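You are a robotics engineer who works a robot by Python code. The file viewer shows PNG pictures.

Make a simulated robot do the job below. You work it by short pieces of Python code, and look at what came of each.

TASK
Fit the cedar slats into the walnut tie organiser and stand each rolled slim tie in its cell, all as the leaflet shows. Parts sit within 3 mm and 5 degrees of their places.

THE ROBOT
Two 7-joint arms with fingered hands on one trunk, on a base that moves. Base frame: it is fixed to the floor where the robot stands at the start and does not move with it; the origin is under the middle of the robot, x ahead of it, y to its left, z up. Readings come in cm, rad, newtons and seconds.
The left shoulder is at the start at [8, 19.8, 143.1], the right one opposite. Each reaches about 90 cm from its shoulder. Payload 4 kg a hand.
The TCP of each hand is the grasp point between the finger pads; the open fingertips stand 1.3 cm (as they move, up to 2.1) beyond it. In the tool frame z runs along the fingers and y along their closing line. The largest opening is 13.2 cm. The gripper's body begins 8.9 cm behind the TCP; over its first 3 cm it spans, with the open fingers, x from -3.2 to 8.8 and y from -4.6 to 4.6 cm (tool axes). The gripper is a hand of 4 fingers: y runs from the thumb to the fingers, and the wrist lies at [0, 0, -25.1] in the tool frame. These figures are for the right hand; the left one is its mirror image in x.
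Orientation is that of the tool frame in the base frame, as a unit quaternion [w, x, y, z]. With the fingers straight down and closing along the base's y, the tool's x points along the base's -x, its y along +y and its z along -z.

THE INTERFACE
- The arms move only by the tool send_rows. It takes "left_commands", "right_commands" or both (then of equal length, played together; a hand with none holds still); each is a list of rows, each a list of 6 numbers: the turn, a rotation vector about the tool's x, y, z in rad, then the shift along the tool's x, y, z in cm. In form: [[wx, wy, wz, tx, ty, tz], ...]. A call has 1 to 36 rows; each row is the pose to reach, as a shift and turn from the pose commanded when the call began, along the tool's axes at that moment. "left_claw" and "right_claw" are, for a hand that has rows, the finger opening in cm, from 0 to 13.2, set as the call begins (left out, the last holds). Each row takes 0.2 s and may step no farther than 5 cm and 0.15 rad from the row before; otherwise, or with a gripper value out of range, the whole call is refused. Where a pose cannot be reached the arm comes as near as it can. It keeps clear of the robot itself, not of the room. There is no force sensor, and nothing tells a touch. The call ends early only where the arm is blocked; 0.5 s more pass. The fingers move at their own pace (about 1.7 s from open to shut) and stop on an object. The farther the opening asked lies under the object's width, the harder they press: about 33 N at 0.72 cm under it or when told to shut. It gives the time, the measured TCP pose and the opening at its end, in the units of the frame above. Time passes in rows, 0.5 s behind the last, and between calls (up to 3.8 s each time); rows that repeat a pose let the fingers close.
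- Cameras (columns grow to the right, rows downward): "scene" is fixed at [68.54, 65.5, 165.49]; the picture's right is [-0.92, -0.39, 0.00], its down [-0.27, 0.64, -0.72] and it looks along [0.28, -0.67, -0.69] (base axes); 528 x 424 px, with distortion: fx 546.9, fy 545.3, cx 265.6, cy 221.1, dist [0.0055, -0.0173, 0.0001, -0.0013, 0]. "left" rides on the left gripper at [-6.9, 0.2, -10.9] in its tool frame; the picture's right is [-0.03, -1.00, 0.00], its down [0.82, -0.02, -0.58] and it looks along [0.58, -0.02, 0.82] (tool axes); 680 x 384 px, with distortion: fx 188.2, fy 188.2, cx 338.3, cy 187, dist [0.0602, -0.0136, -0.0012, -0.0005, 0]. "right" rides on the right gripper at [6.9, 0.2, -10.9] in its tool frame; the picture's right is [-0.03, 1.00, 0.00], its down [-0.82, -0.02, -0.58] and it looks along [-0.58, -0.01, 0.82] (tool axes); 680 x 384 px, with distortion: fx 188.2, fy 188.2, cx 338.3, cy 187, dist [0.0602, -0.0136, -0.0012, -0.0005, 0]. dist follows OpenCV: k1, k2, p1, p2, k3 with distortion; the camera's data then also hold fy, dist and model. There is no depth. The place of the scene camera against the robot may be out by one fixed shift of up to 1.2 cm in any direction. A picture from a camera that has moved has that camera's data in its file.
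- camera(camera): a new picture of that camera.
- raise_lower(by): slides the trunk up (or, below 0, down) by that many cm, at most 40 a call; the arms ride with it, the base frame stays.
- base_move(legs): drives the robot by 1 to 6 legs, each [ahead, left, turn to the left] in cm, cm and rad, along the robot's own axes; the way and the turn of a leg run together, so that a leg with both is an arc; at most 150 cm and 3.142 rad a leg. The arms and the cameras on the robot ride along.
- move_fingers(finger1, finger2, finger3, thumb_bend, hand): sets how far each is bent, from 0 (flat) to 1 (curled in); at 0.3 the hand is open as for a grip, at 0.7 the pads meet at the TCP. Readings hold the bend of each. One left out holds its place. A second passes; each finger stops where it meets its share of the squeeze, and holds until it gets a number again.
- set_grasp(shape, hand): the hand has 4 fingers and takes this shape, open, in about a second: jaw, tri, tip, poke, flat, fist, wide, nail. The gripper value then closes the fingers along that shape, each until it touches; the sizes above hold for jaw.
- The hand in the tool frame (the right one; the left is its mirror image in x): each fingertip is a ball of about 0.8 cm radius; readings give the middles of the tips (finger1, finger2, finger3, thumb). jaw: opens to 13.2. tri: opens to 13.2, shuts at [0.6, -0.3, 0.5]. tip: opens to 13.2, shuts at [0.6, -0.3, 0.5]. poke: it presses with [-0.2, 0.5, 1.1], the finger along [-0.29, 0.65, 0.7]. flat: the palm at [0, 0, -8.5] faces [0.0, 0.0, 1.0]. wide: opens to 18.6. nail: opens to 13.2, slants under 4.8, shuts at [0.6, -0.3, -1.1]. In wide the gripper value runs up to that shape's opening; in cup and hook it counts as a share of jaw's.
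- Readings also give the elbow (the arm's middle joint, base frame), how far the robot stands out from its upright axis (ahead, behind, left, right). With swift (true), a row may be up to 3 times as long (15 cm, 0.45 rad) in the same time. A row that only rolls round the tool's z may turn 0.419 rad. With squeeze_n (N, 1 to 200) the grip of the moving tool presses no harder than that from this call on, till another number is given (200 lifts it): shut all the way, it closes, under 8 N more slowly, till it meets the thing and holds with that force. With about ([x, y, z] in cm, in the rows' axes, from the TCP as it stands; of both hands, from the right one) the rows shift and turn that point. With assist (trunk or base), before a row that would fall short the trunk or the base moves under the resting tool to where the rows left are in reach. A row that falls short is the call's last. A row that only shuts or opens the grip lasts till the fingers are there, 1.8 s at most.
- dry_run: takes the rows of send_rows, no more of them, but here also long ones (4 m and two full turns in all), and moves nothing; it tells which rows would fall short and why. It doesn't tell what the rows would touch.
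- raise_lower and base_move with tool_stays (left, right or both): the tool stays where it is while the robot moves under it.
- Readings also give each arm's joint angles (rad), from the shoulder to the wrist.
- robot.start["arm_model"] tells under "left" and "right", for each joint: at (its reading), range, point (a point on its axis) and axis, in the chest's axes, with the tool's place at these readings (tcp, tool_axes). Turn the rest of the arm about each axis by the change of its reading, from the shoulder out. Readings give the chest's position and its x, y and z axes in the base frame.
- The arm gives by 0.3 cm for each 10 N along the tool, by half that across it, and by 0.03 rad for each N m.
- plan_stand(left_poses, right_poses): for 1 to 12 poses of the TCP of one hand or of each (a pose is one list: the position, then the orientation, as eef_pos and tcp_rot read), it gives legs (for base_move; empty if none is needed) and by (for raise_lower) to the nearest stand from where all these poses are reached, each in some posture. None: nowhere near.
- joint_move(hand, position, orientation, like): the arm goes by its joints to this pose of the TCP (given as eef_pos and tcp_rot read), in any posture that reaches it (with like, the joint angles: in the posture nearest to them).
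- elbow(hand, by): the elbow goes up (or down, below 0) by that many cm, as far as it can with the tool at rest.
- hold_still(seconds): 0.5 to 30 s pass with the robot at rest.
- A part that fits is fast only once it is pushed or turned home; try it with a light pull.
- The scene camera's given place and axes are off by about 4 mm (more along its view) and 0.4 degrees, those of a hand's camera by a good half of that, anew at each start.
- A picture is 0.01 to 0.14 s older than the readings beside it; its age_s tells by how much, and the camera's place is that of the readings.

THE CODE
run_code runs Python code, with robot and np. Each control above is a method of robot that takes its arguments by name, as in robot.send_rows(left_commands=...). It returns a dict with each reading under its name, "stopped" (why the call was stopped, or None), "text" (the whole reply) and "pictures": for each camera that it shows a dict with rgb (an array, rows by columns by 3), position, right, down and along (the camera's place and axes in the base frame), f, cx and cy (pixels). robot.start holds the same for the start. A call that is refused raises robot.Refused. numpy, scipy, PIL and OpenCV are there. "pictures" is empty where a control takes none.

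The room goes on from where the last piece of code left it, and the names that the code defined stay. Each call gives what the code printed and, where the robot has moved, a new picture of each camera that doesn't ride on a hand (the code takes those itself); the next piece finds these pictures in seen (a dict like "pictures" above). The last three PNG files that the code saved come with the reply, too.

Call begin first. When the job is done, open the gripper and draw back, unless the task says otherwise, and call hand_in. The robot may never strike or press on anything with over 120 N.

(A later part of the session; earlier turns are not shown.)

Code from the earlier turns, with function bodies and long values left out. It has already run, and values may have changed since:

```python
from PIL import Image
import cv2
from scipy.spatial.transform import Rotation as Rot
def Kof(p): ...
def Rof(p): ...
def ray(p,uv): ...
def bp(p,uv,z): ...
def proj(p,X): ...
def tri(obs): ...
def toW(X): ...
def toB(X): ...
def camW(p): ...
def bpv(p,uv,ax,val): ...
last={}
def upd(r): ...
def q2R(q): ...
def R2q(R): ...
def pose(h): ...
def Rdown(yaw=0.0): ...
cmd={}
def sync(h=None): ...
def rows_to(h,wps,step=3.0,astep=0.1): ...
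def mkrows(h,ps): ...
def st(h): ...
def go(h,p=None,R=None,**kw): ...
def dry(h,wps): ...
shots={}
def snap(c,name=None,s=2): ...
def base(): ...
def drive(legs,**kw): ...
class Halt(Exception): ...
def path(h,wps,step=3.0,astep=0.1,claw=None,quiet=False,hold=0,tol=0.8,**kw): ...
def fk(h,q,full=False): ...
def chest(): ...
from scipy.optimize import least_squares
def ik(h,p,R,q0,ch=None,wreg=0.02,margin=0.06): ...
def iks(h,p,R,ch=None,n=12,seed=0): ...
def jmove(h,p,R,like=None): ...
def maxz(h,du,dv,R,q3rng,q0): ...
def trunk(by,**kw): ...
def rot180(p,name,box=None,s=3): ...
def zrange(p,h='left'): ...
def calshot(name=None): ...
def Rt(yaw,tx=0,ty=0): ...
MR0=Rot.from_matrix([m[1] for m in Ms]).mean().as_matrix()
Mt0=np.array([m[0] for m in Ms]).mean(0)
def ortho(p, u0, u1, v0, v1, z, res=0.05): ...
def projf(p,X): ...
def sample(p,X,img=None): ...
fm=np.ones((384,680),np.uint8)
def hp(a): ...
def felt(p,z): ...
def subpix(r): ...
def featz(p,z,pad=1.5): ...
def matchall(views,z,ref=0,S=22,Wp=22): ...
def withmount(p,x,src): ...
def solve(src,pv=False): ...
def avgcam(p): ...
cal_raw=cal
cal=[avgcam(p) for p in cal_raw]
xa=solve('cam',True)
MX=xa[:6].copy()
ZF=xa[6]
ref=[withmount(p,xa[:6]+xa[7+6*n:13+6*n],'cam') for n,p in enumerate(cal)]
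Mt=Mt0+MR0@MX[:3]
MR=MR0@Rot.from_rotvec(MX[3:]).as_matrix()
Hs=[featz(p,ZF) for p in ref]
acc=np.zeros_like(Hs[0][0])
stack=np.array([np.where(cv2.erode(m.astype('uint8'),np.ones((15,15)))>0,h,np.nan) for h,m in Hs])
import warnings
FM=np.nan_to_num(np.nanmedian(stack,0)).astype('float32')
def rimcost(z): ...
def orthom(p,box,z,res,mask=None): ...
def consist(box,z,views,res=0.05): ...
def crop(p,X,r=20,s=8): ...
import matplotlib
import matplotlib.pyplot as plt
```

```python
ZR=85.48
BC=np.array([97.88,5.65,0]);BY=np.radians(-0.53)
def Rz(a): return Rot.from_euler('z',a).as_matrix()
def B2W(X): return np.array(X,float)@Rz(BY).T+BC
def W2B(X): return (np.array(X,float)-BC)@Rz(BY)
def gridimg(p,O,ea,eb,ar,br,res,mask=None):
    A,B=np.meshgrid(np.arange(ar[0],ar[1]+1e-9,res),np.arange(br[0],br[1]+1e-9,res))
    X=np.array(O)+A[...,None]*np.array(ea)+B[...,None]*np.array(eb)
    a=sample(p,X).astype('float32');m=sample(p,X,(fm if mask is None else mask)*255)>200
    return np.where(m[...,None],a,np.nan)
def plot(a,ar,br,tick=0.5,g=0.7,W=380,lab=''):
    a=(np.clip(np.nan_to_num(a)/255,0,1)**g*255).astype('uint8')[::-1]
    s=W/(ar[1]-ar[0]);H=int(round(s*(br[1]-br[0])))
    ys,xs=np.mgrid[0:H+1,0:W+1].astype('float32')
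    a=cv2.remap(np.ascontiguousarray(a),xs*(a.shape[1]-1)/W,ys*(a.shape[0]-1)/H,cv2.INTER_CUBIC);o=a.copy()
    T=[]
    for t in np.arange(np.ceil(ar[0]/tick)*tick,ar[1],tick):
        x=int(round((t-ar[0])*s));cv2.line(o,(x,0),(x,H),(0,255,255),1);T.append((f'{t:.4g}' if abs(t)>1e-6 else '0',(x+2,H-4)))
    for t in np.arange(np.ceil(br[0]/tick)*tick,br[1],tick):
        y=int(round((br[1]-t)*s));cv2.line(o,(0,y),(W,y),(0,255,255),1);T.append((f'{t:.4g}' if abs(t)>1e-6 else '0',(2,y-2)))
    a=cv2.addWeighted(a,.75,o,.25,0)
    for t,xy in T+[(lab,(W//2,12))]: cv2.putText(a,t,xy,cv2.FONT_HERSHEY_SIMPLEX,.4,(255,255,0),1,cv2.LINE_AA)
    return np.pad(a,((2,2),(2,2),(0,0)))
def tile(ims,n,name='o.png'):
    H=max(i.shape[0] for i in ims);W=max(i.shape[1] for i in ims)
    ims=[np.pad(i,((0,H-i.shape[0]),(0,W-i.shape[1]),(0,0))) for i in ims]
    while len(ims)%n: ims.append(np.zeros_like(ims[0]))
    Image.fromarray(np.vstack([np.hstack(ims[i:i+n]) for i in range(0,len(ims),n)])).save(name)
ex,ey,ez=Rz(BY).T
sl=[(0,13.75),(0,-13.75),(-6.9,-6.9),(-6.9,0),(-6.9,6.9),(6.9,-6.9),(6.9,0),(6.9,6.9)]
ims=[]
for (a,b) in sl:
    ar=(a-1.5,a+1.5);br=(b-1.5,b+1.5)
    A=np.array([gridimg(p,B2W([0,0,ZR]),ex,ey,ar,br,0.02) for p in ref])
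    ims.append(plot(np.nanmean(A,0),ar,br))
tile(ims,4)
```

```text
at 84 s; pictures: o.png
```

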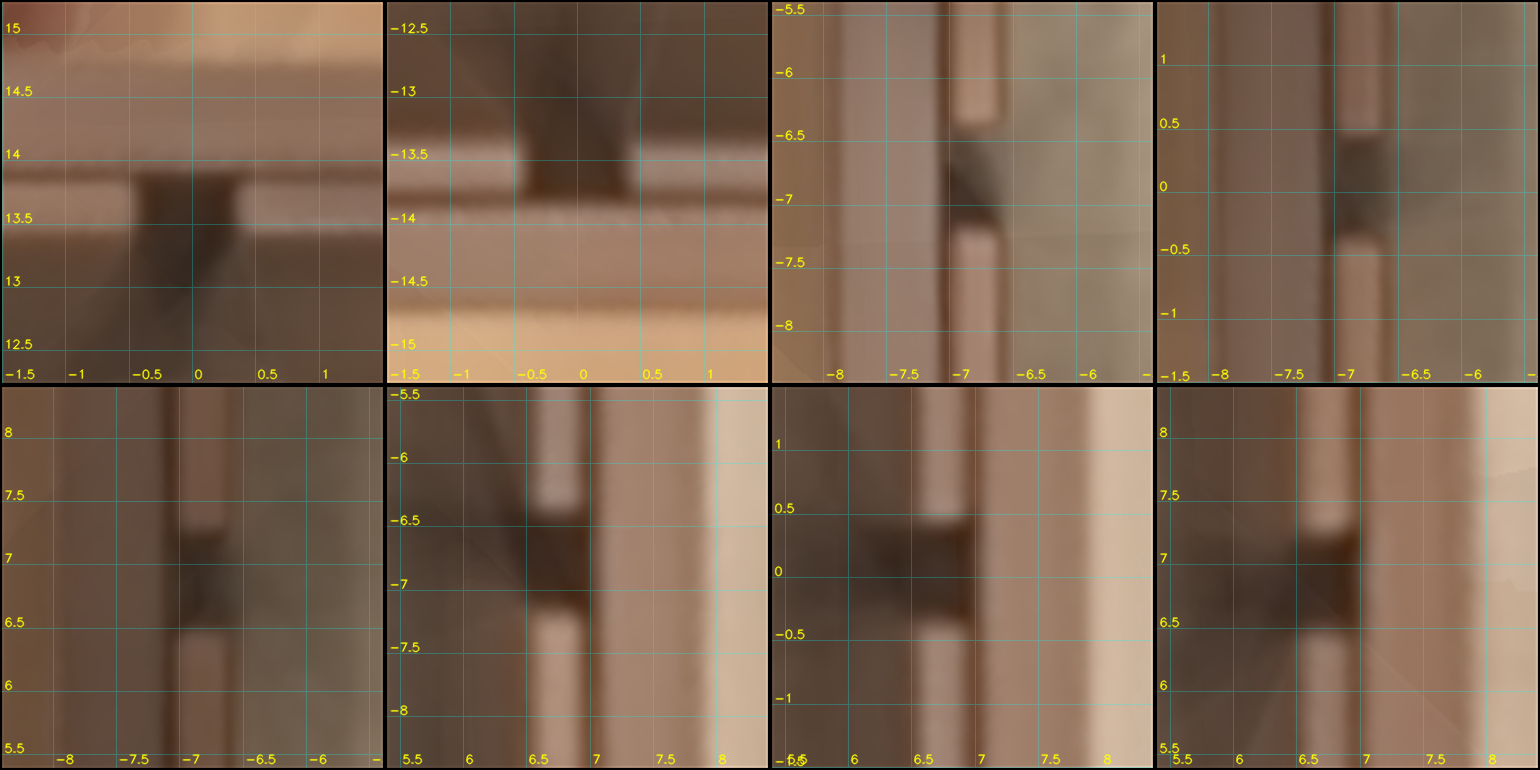

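```python
BC=B2W([-0.025,0.045,0]);BY=np.radians(-0.46);ex,ey,ez=Rz(BY).T;print(BC)
def pnp(p,X,uv,prior=(.08,.002)):
    def mk(x):
        q=dict(p);R=Rof(p).T;q['position']=p['position']+x[:3];q['right'],q['down'],q['along']=(Rot.from_rotvec(x[3:]).as_matrix()@R).T;return q
    f=lambda x:np.r_[((proj(mk(x),X)-uv)/0.08).ravel(),x[:3]/prior[0],x[3:]/prior[1]]
    s=least_squares(f,np.zeros(6),loss='soft_l1',x_scale=[.1]*3+[.003]*3)
    return mk(s.x),s.x,np.median(np.abs(s.fun[:-6]))*.08
def locate(p,S=14,Wp=18,thr=0.6,verbose=True,prior=(.1,.003)):
    q=p
    for it in range(2):
        h=hp(ortho(q,89,104.5,-8,21,ZF));ok=dict(q);ok['rgb']=np.full((384,680),255,np.uint8);ok=ortho(ok,89,104.5,-8,21,ZF)>200
        X=[];uv=[]
        for u in np.arange(92.6,102.9,1.25):
            for v in np.arange(-6,18.2,1.25):
                i=int(round((104.5-u)/.05));j=int(round((21-v)/.05))
                if i-Wp-S<0 or j-Wp-S<0 or j+Wp+S>=h.shape[1] or not ok[i-Wp:i+Wp+1,j-Wp:j+Wp+1].all(): continue
                s=subpix(cv2.matchTemplate(h[i-Wp-S:i+Wp+S+1,j-Wp-S:j+Wp+S+1],FM[i-Wp:i+Wp+1,j-Wp:j+Wp+1],cv2.TM_CCOEFF_NORMED))
                if s and s[2]>thr:
                    X.append([104.5-i*.05,21-j*.05,ZF]);uv.append(proj(q,[104.5-(i+s[1]-S)*.05,21-(j+s[0]-S)*.05,ZF]))
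        if len(X)<5:
            if verbose:print('locate: too few',len(X))
            q=dict(p);q['nloc']=0;return q
        q,x,e=pnp(p,np.array(X),np.array(uv),prior)
    if verbose:print('locate n',len(X),'dpos',x[:3],'drot',np.degrees(x[3:]),'px',round(e,3))
    q['nloc']=len(X);return q
def shot(name=None,loc=True,**kw):
    p=camW(robot.camera(camera='left')['pictures']['left']);p['tool']=pose('left');p['cmd']=cmd['left']
    p=withmount(avgcam(p),MX,'cam')
    if loc: p=locate(p,**kw)
    if name:
        shots[name]=p;im=Image.fromarray(p['rgb']);im.resize((im.width*2,im.height*2),Image.LANCZOS).save(name+'.png')
    return p
def toolof(p):
    R=Rof(p).T@MR.T;return p['position']-R@Mt,R
sv=[]
go('left',[85.5,6,93],Rdown(3*np.pi/2),hold=2);sv.append(shot())
go('left',[85.5,16,93],Rdown(3*np.pi/2),hold=2);sv.append(shot('s1'))
go('left',[88,12,93],Rdown(np.pi),hold=2);sv.append(shot('s2'))
go('left',[85.5,16,93],Rdown(np.pi/2),hold=2);sv.append(shot('s3'))
go('left',[85.5,6,93],Rdown(np.pi/2),hold=2);sv.append(shot())
```

```text
[97.86  5.7   0.  ]
left p=[85.44  6.13 93.16] err=[-0.06  0.13  0.16] rerr=[-0.06 -0.1   0.15] open=13.2 q=[-0.421, 0.0, -0.014, 2.0, 2.059, 2.62, 2.489] elb=[ 58.15  18.62 109.55] chestz=143.03
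locate n 103 dpos [-0.02  0.11  0.15] drot [-0.2   0.04 -0.08] px 0.029
left p=[85.21 16.25 93.16] err=[-0.29  0.25  0.16] rerr=[-0.13 -0.19  0.15] open=13.2 q=[-0.112, -0.103, 0.03, 2.065, 2.054, 2.63, 2.173] elb=[ 55.99  19.83 109.3 ] chestz=142.93
locate n 66 dpos [0.03 0.14 0.11] drot [-0.24  0.12 -0.07] px 0.021
left p=[87.77 12.15 93.11] err=[-0.23  0.15  0.11] rerr=[-0.02  0.11  0.09] open=13.2 q=[-0.225, -0.091, 0.188, 1.88, 2.072, 2.608, 0.735] elb=[ 58.93  18.88 109.53] chestz=142.56
locate n 108 dpos [ 0.03  0.03 -0.03] drot [0.   0.   0.06] px 0.017
left p=[85.24 16.19 93.07] err=[-0.26  0.19  0.07] rerr=[-0.32 -0.06  0.15] open=13.2 q=[-0.112, -0.326, 0.45, 1.824, 2.14, 2.529, -0.887] elb=[ 55.38  19.78 110.33] chestz=142.56
locate n 85 dpos [ 0.04 -0.01  0.04] drot [ 0.02 -0.12 -0.05] px 0.037
left p=[85.33  6.38 93.11] err=[-0.17  0.38  0.11] rerr=[-0.06 -0.1   0.15] open=13.2 q=[-0.417, -0.22, 0.403, 1.768, 2.128, 2.539, -0.588] elb=[ 57.76  18.75 110.07] chestz=142.56
locate n 101 dpos [-0.05  0.01  0.1 ] drot [-0.04  0.05 -0.02] px 0.029
at 96 s; pictures: scene, s1.png, s2.png, s3.png
```

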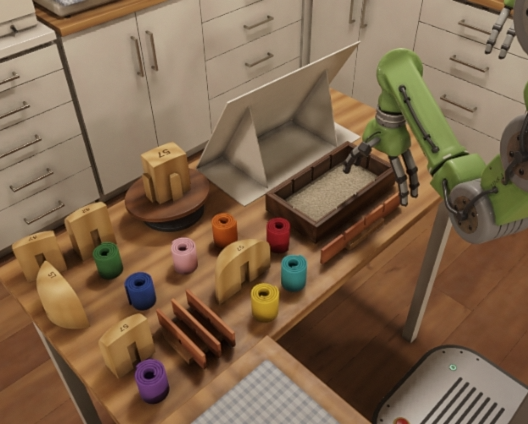

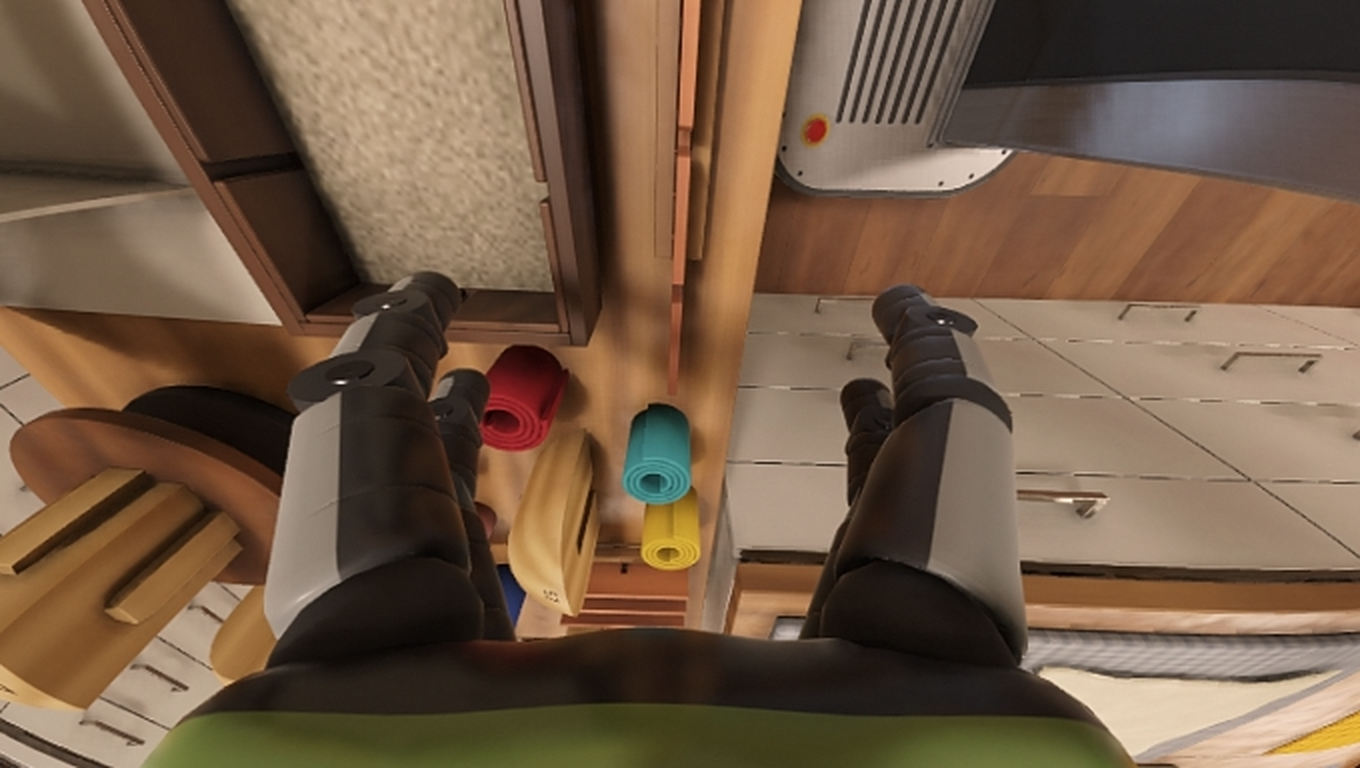

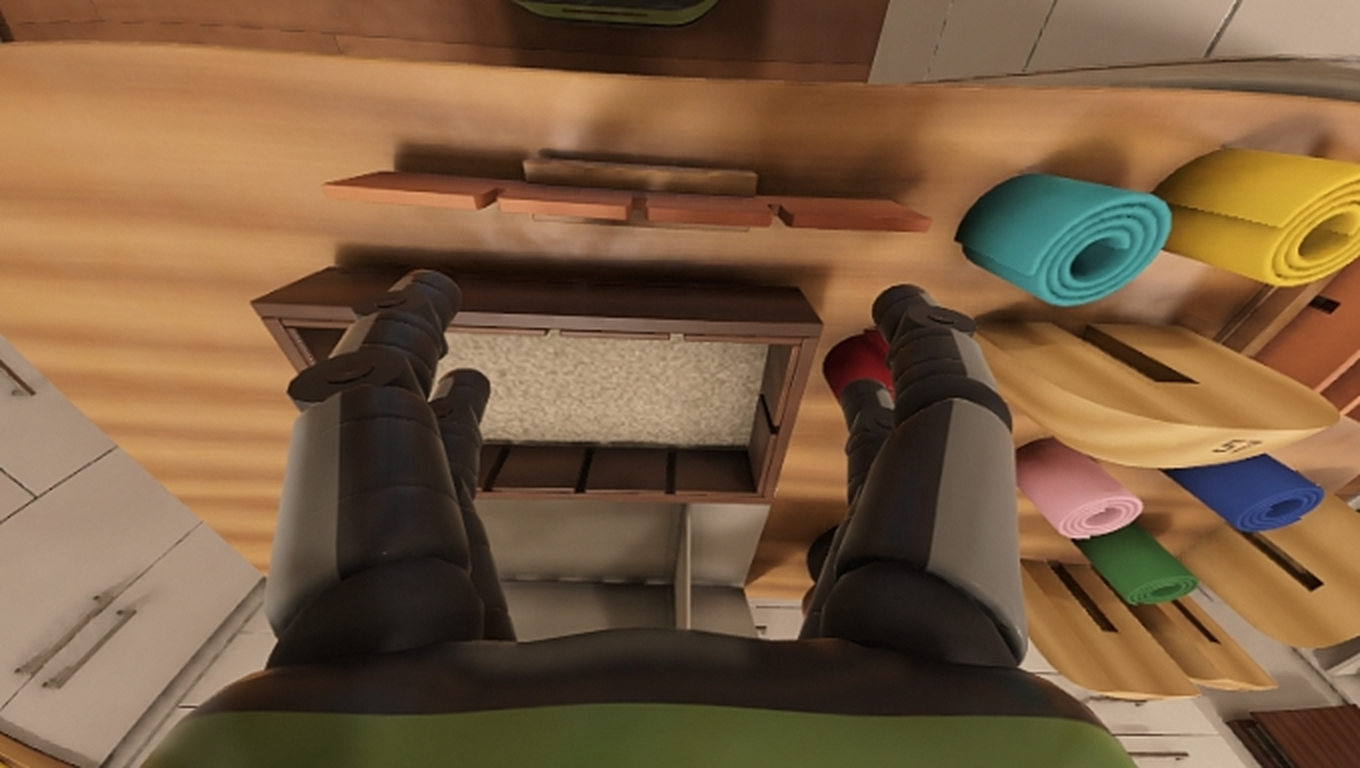

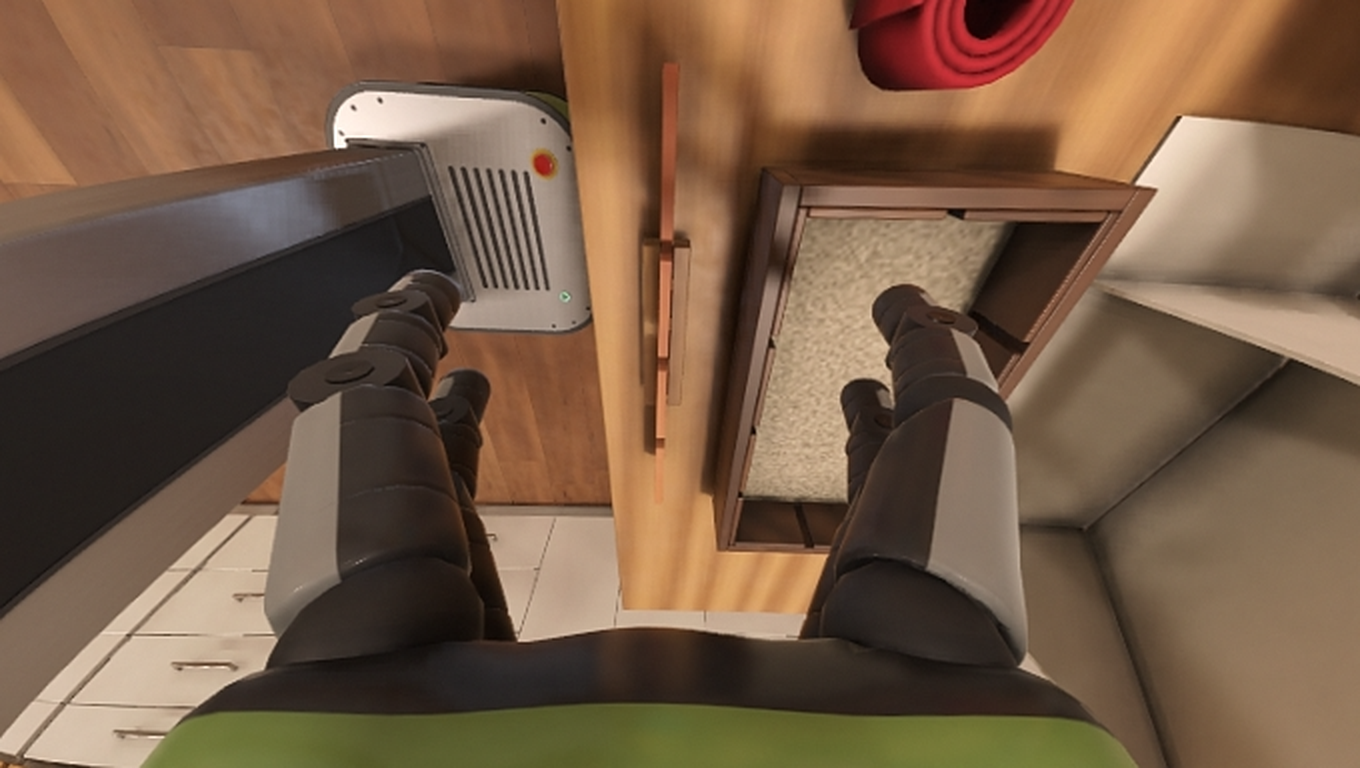

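```python
allv=sv+[ref[i] for i in(0,1,3,4,12,14)]
for z in np.arange(84.0,85.3,0.1):
    print(round(z,2),round(float(consist((84.3,86.3,-4,25),z,allv)),3),end='; ')
e0,e1,e2=np.eye(3)
ims=[]
for p in sv:
    ims.append(plot(gridimg(p,[0,0,84.6],e1,e0,(-5,26),(83.8,86.8),0.025),(-5,26),(83.8,86.8),W=1550,tick=1))
for i in (0,1):
    ims.append(plot(gridimg(ref[i],[85.5,0,0],e1,e2,(-5,26),(79.5,85.5),0.025),(-5,26),(79.5,85.5),W=1550,tick=1))
Image.fromarray(np.vstack(ims)).save('o.png')
```

```text
84.0 0.156; 84.1 0.154; 84.2 0.172; 84.3 0.208; 84.4 0.253; 84.5 0.296; 84.6 0.329; 84.7 0.35; 84.8 0.357; 84.9 0.344; 85.0 0.319; 85.1 0.297; 85.2 0.283;
at 96 s; pictures: o.png
```

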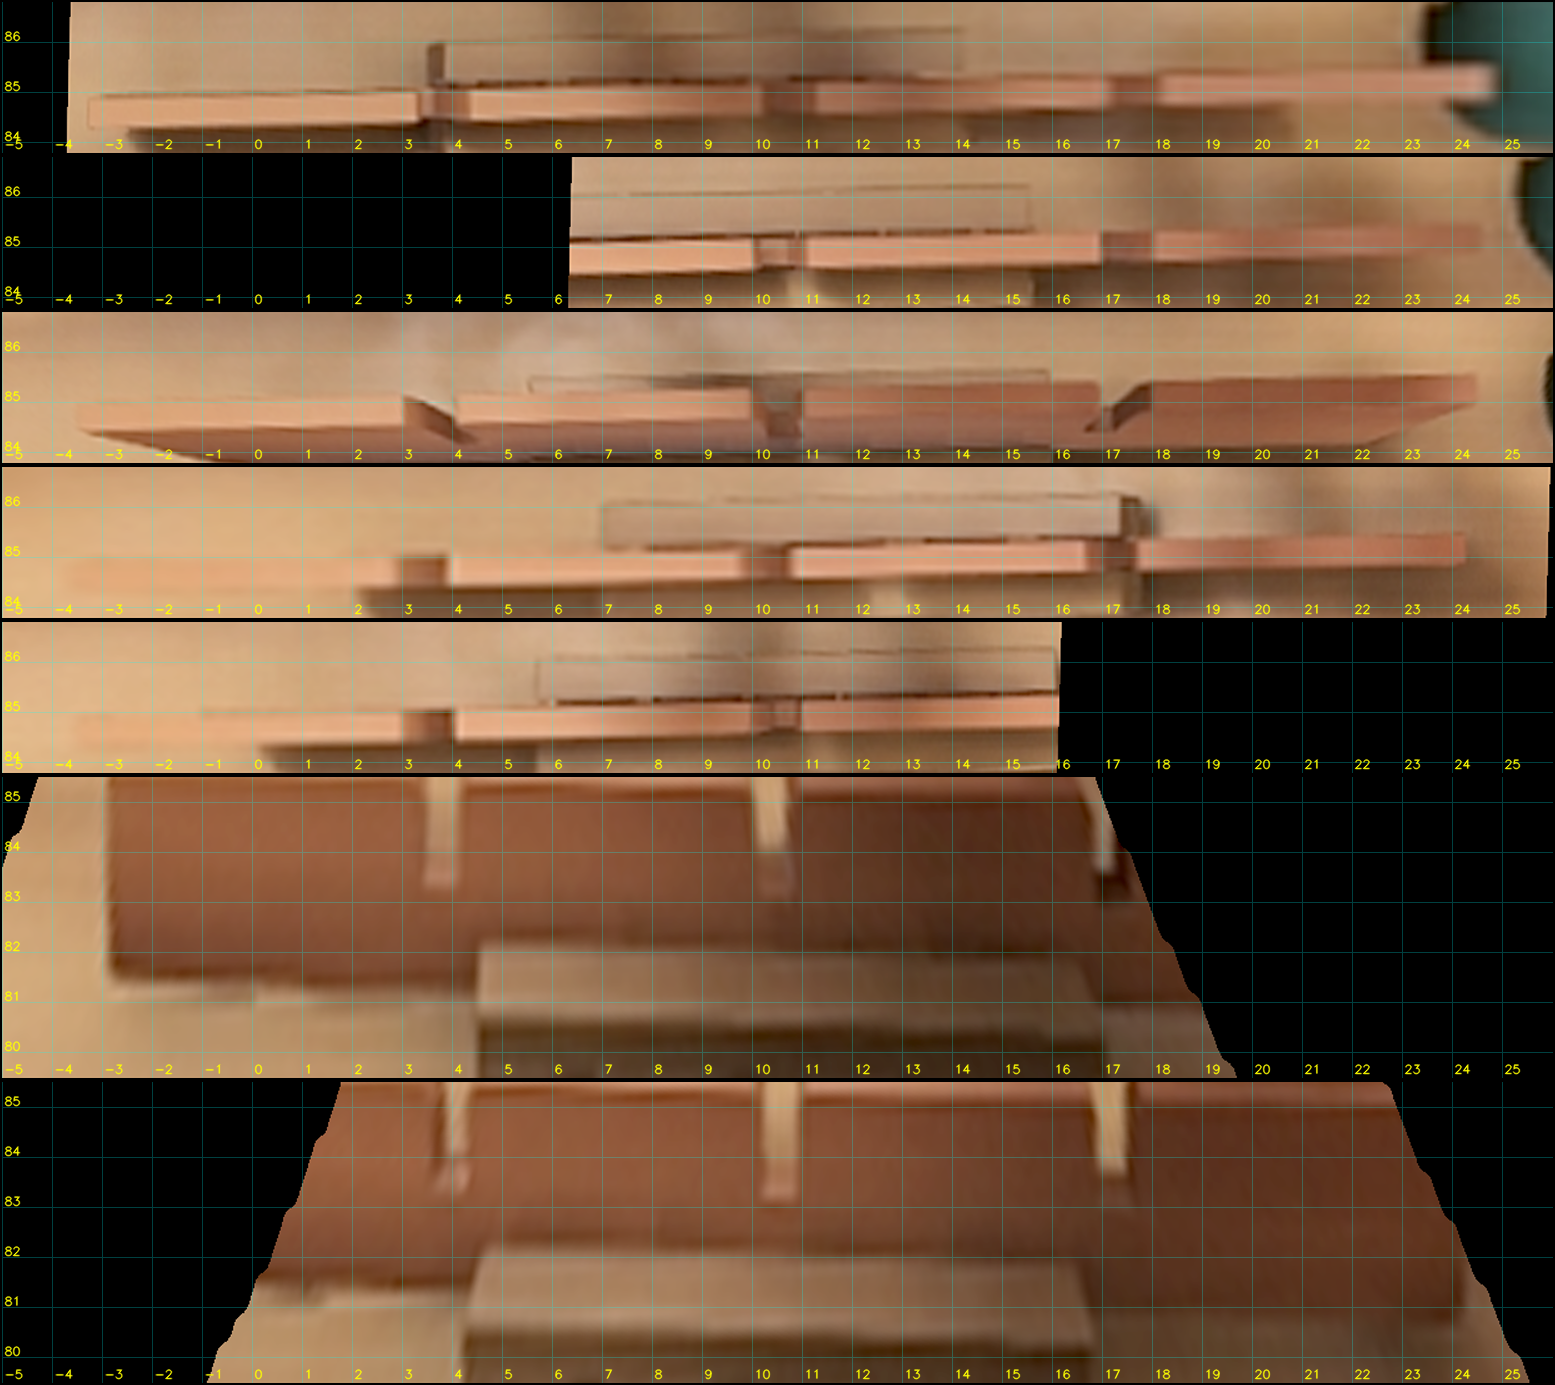

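```python
LC=np.array([84.88,10.45,0]);LY=np.radians(-1.2);lx,ly,lz=Rz(LY).T
ims=[]
for p in sv:
    ims.append(plot(gridimg(p,LC+[0,0,84.85],ly,lx,(-15,15),(-1,1),0.025),(-15,15),(-1,1),W=1560,tick=1))
for i in (0,1):
    ims.append(plot(gridimg(ref[i],LC+0.3*lx,ly,lz,(-15,15),(79.5,85.5),0.025),(-15,15),(79.5,85.5),W=1560,tick=1))
Image.fromarray(np.vstack(ims)).save('o.png')
```

```text
at 96 s; pictures: o.png
```

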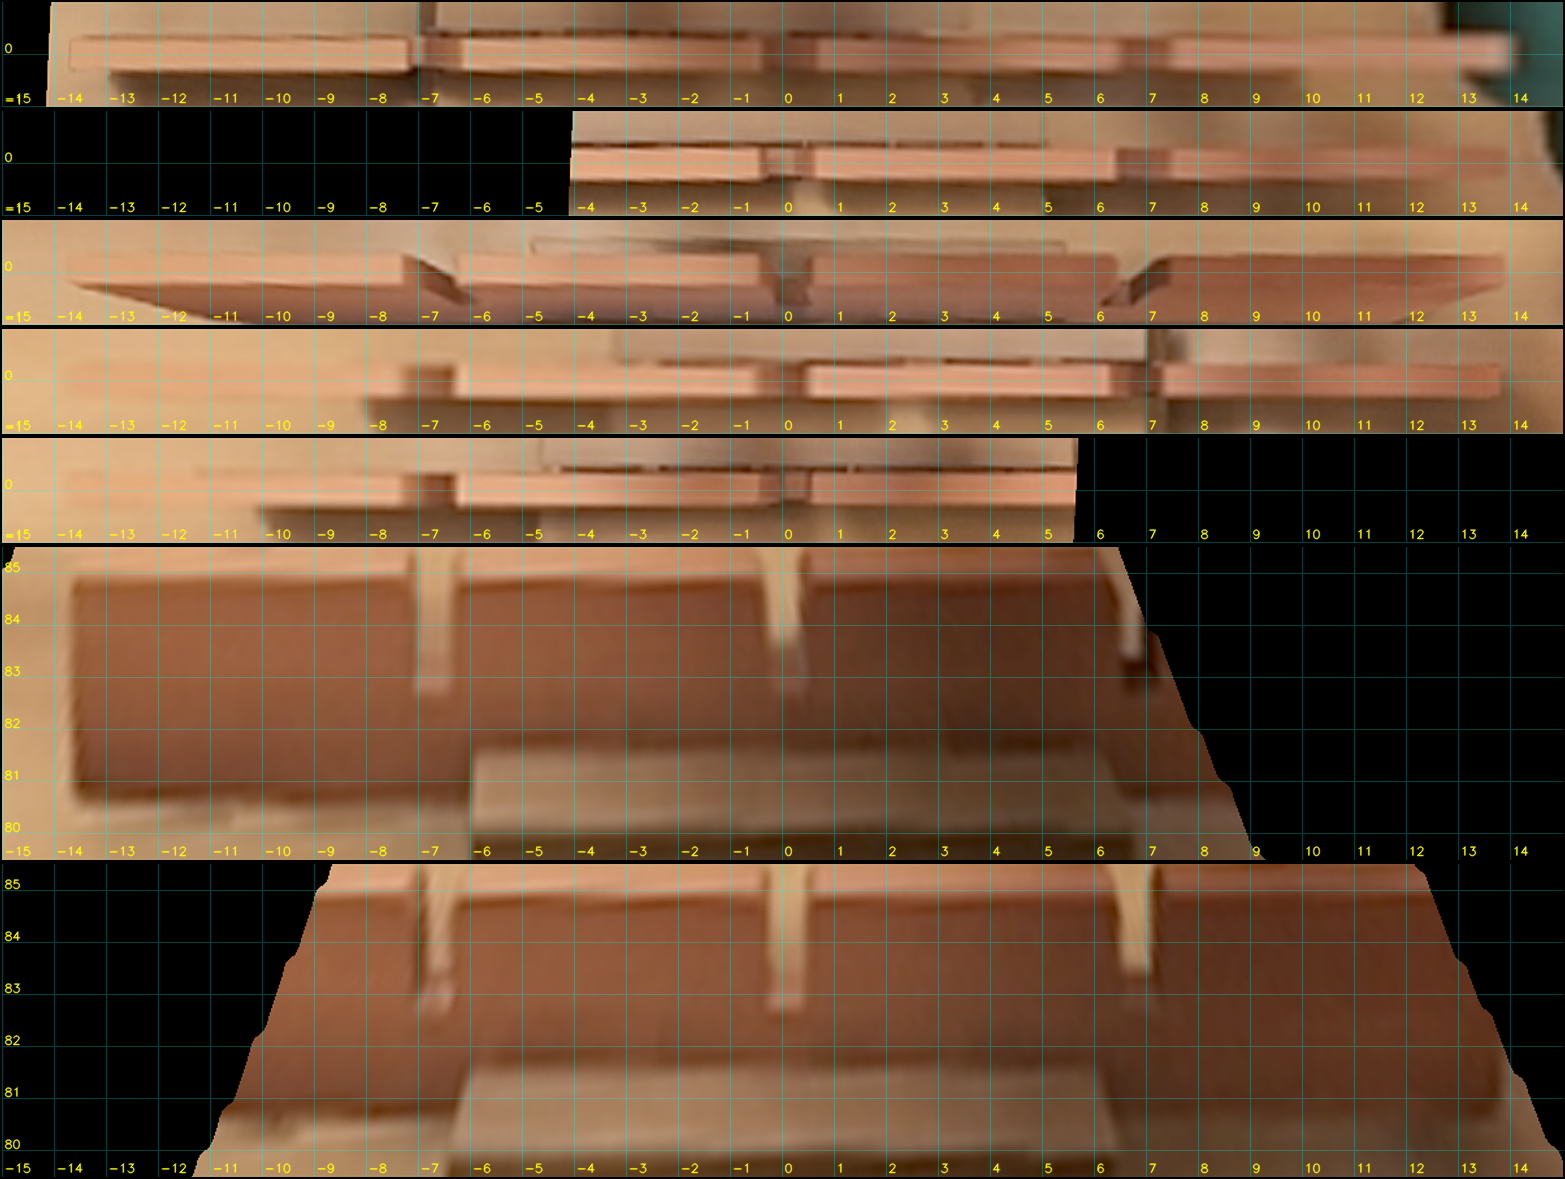

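```python
LC=LC+0.05*ly
def perr(tp,tR,p,R): return np.array(p)-tp,Rot.from_matrix(R@tR.T).as_rotvec()
def servo(p,R,n=4,tolp=0.04,tolr=0.12,gain=1.0,meas=None,verbose=True,name=None):
    for i in range(n+1):
        s=shot(name,verbose=False);tp,tR=(meas or toolof)(s);dp,dr=perr(tp,tR,p,R)
        if verbose: print(' servo n',s['nloc'],'dp',np.round(dp,3).tolist(),'dr',np.degrees(dr),'cmd-true',cmd['left'][0]-toolof(s)[0])
        if i==n or (np.abs(dp).max()<tolp and np.degrees(np.abs(dr)).max()<tolr): break
        assert np.abs(dp).max()<1.5 and np.abs(dr).max()<0.1
        go('left',cmd['left'][0]+gain*dp,Rot.from_rotvec(gain*dr).as_matrix()@cmd['left'][1],hold=2,quiet=True)
    return s
RL=Rdown(np.pi/2+LY)
go('left',LC+[0,0,89],RL,claw=3.0,hold=6)
print(last['left_fingertips'])
s=servo(LC+[0,0,89],RL,name='g0')
```

```text
left p=[84.64 10.75 89.18] err=[-0.24  0.25  0.18] rerr=[-0.03  0.16  0.36] open=2.41 q=[-0.295, -0.253, 0.298, 1.792, 2.285, 2.327, -0.572] elb=[ 55.44  19.9  109.87] chestz=142.56
[[-1.8, 1.18, 0.2], [1.85, 1.21, 0.23], [1.84, -1.21, 0.2], [-1.83, -1.74, 0.38]]
 servo n 69 dp [0.239, -0.216, -0.101] dr [ 0.01 -0.17 -0.28] cmd-true [ 0.24 -0.22 -0.1 ]
 servo n 68 dp [-0.04, 0.021, 0.065] dr [0.33 0.13 0.21] cmd-true [ 0.2  -0.2  -0.04]
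 servo n 67 dp [0.044, -0.034, -0.027] dr [-0.41  0.09  0.24] cmd-true [ 0.24 -0.23 -0.06]
 servo n 67 dp [-0.056, 0.047, -0.091] dr [ 0.24  0.02 -0.28] cmd-true [ 0.19 -0.18 -0.15]
 servo n 68 dp [-0.003, -0.021, 0.058] dr [ 0.2  -0.03  0.23] cmd-true [ 0.18 -0.2  -0.1 ]
at 101 s; pictures: scene, g0.png
```

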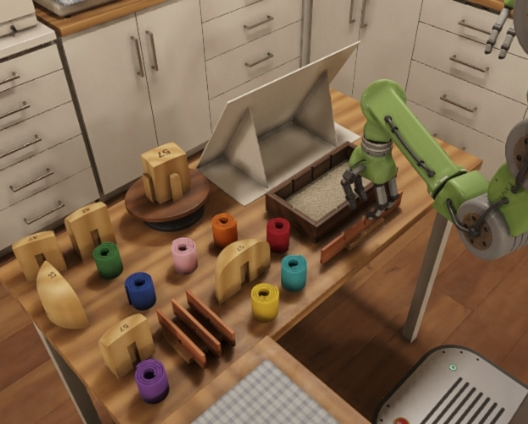

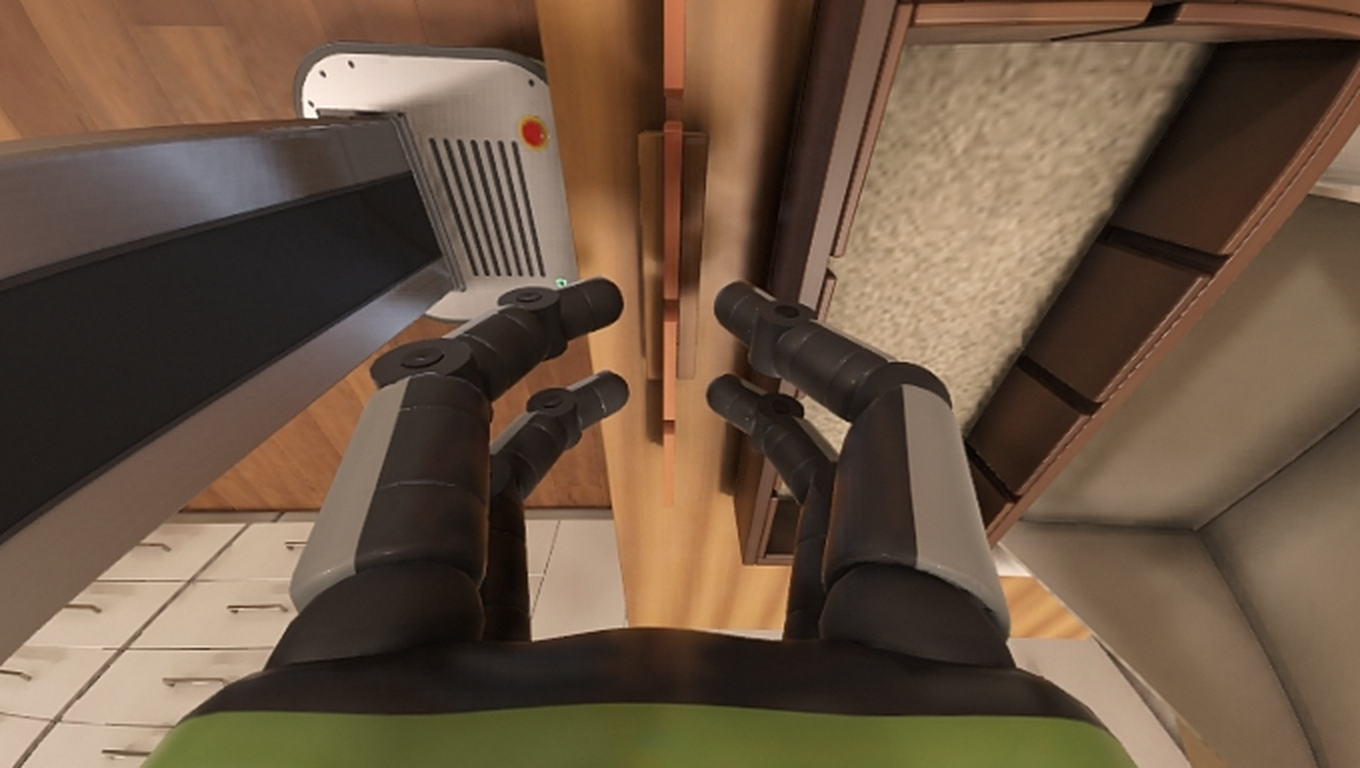

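```python
print(last['left_fingertips'],last['left_opening'])
off=np.array([0.2,-0.2,-0.08])
go('left',LC+[0,0,86.5]+off,RL,claw=2.2,hold=4,step=1.5)
print(last['left_fingertips'],last['left_opening'])
go('left',LC+[0,0,83.7]+off,RL,hold=2,step=1.0)
s=servo(LC+[0,0,83.7],RL,name='g0',gain=0.6,n=3,tolp=0.06,tolr=0.2)
print(last['left_fingertips'],last['left_opening'])
```

```text
[[-1.81, 2.22, 0.53], [1.83, 2.16, 0.54], [1.72, -2.41, 0.45], [-1.73, -2.17, 0.49]] 3.0
left p=[84.86 10.55 86.45] err=[-0.22  0.25  0.03] rerr=[-0.25  0.03 -0.21] open=2.12 q=[-0.297, -0.223, 0.236, 1.749, 2.374, 2.19, -0.49] elb=[ 55.29  19.6  109.42] chestz=142.56
[[-1.81, 1.9, 0.48], [1.84, 1.89, 0.64], [1.8, -1.91, 0.5], [-1.77, -1.85, 0.53]] 2.12
left p=[84.75 10.53 83.68] err=[-0.33  0.23  0.06] rerr=[-0.25  0.03 -0.21] open=2.14 q=[-0.298, -0.197, 0.182, 1.693, 2.449, 2.063, -0.415] elb=[ 55.24  19.92 109.36] chestz=142.56
 servo n 76 dp [-0.008, 0.006, -0.022] dr [ 0.13 -0.08  0.21] cmd-true [ 0.19 -0.19 -0.1 ]
 servo n 75 dp [-0.095, 0.088, 0.009] dr [ 0.14 -0.03  0.19] cmd-true [ 0.1  -0.11 -0.08]
 servo n 74 dp [-0.031, 0.002, 0.015] dr [-0.23  0.28 -0.3 ] cmd-true [ 0.11 -0.14 -0.07]
 servo n 75 dp [-0.011, -0.029, 0.017] dr [-0.11 -0.01  0.07] cmd-true [ 0.11 -0.17 -0.06]
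[[-1.81, 1.9, 0.48], [1.84, 1.89, 0.64], [1.8, -1.91, 0.5], [-1.77, -1.85, 0.53]] 2.14
at 105 s; pictures: scene, g0.png
```

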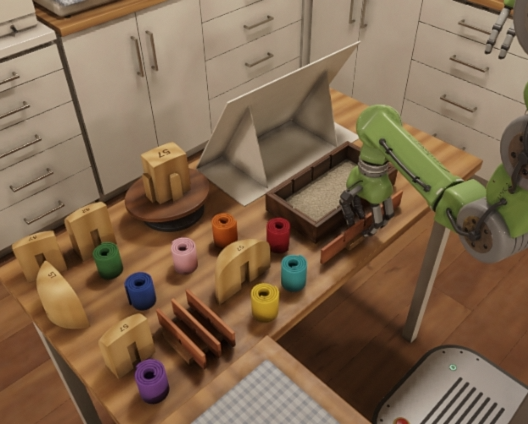

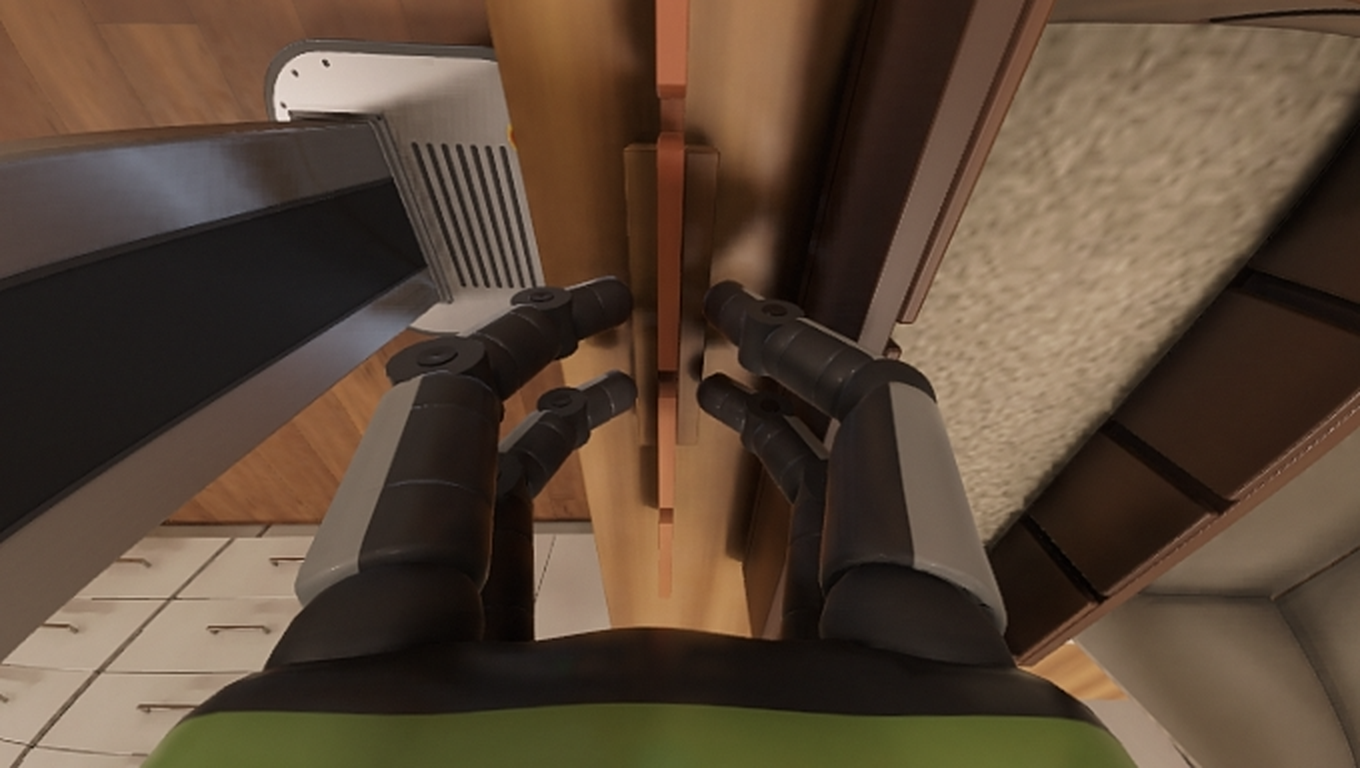

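```python
def grip(w,n=1,**kw):
    r=path('left',[(None,None)],claw=w,hold=n-1,quiet=True,**kw);print('open',last['left_opening'],last['left_fingertips']);return r
grip(0,squeeze_n=20);grip(0,3)
G1=shot('g1');print(toolof(G1)[0],st('left'))
```

```text
open 0.2 [[-1.76, 0.85, 0.51], [1.81, 0.68, 0.45], [1.81, -0.8, 0.55], [-1.77, -0.74, 0.44]]
open 0.2 [[-1.76, 0.85, 0.51], [1.81, 0.68, 0.45], [1.81, -0.8, 0.55], [-1.77, -0.74, 0.44]]
locate n 83 dpos [-0.03  0.02 -0.01] drot [-0.13  0.    0.01] px 0.023
[84.89 10.53 83.68] left p=[84.92 10.58 83.68] err=[-0.08  0.22  0.06] rerr=[ 0.13 -0.07 -0.11] open=0.2 q=[-0.3, -0.195, 0.182, 1.691, 2.445, 2.061, -0.41] elb=[ 55.53  19.94 109.03] chestz=142.56
at 108 s; pictures: scene, g1.png
```

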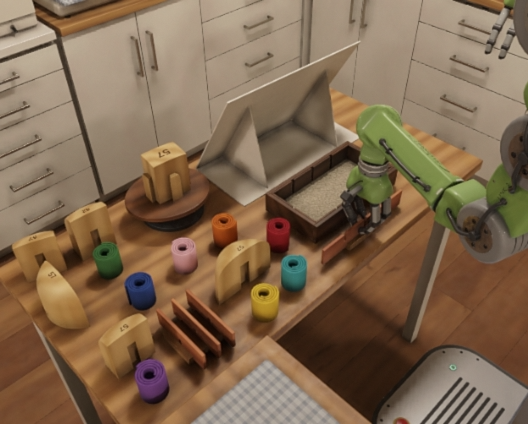

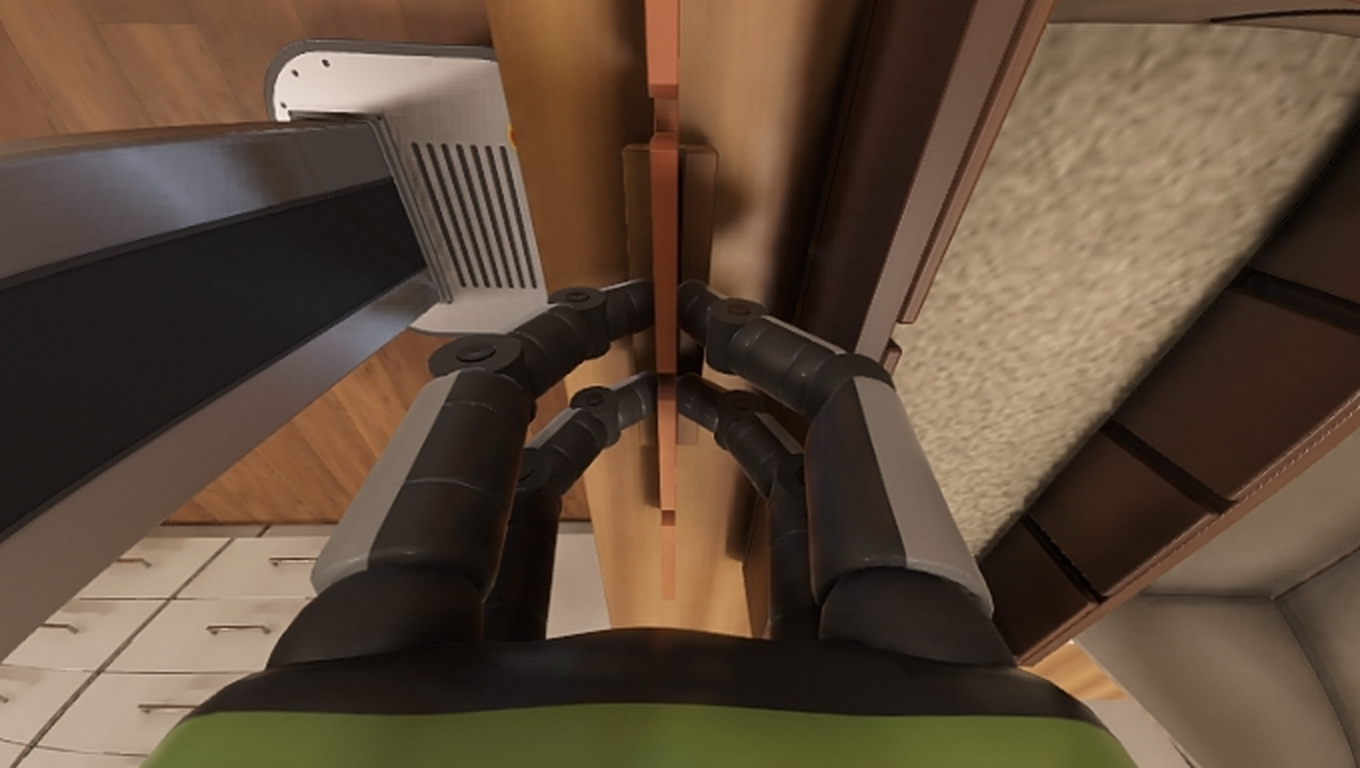

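```python
go('left',cmd['left'][0]+[0,0,2.5],step=0.6)
go('left',cmd['left'][0]+[0,0,5],step=1.5,hold=2)
G2=shot('g2');print(last['left_opening'])
def intool(p):
    q=dict(p);q['position']=Mt.copy();q['right'],q['down'],q['along']=MR.T;return q
ones=np.ones((384,680),np.uint8)
ims=[plot(gridimg(intool(p),[0,0,-1.21],e0,e1,(-10,15),(-1.2,1.2),0.025,ones),(-10,15),(-1.2,1.2),W=1500,tick=0.5) for p in(shots['g0'],G1,G2)]
Image.fromarray(np.vstack(ims)).save('o.png')
```

```text
left p=[84.69 10.56 86.19] err=[-0.31  0.21  0.07] rerr=[ 0.13 -0.07 -0.11] open=0.2 q=[-0.302, -0.223, 0.234, 1.74, 2.379, 2.175, -0.476] elb=[ 55.17  19.98 109.24] chestz=142.55
left p=[84.82 10.5  91.13] err=[-0.18  0.14  0.01] rerr=[ 0.16 -0.23 -0.11] open=0.2 q=[-0.302, -0.274, 0.368, 1.801, 2.208, 2.429, -0.646] elb=[ 55.97  19.92 110.03] chestz=142.56
locate n 92 dpos [ 0.01  0.1  -0.02] drot [-0.08  0.07 -0.01] px 0.025
0.2
at 110 s; pictures: scene, g2.png, o.png
```

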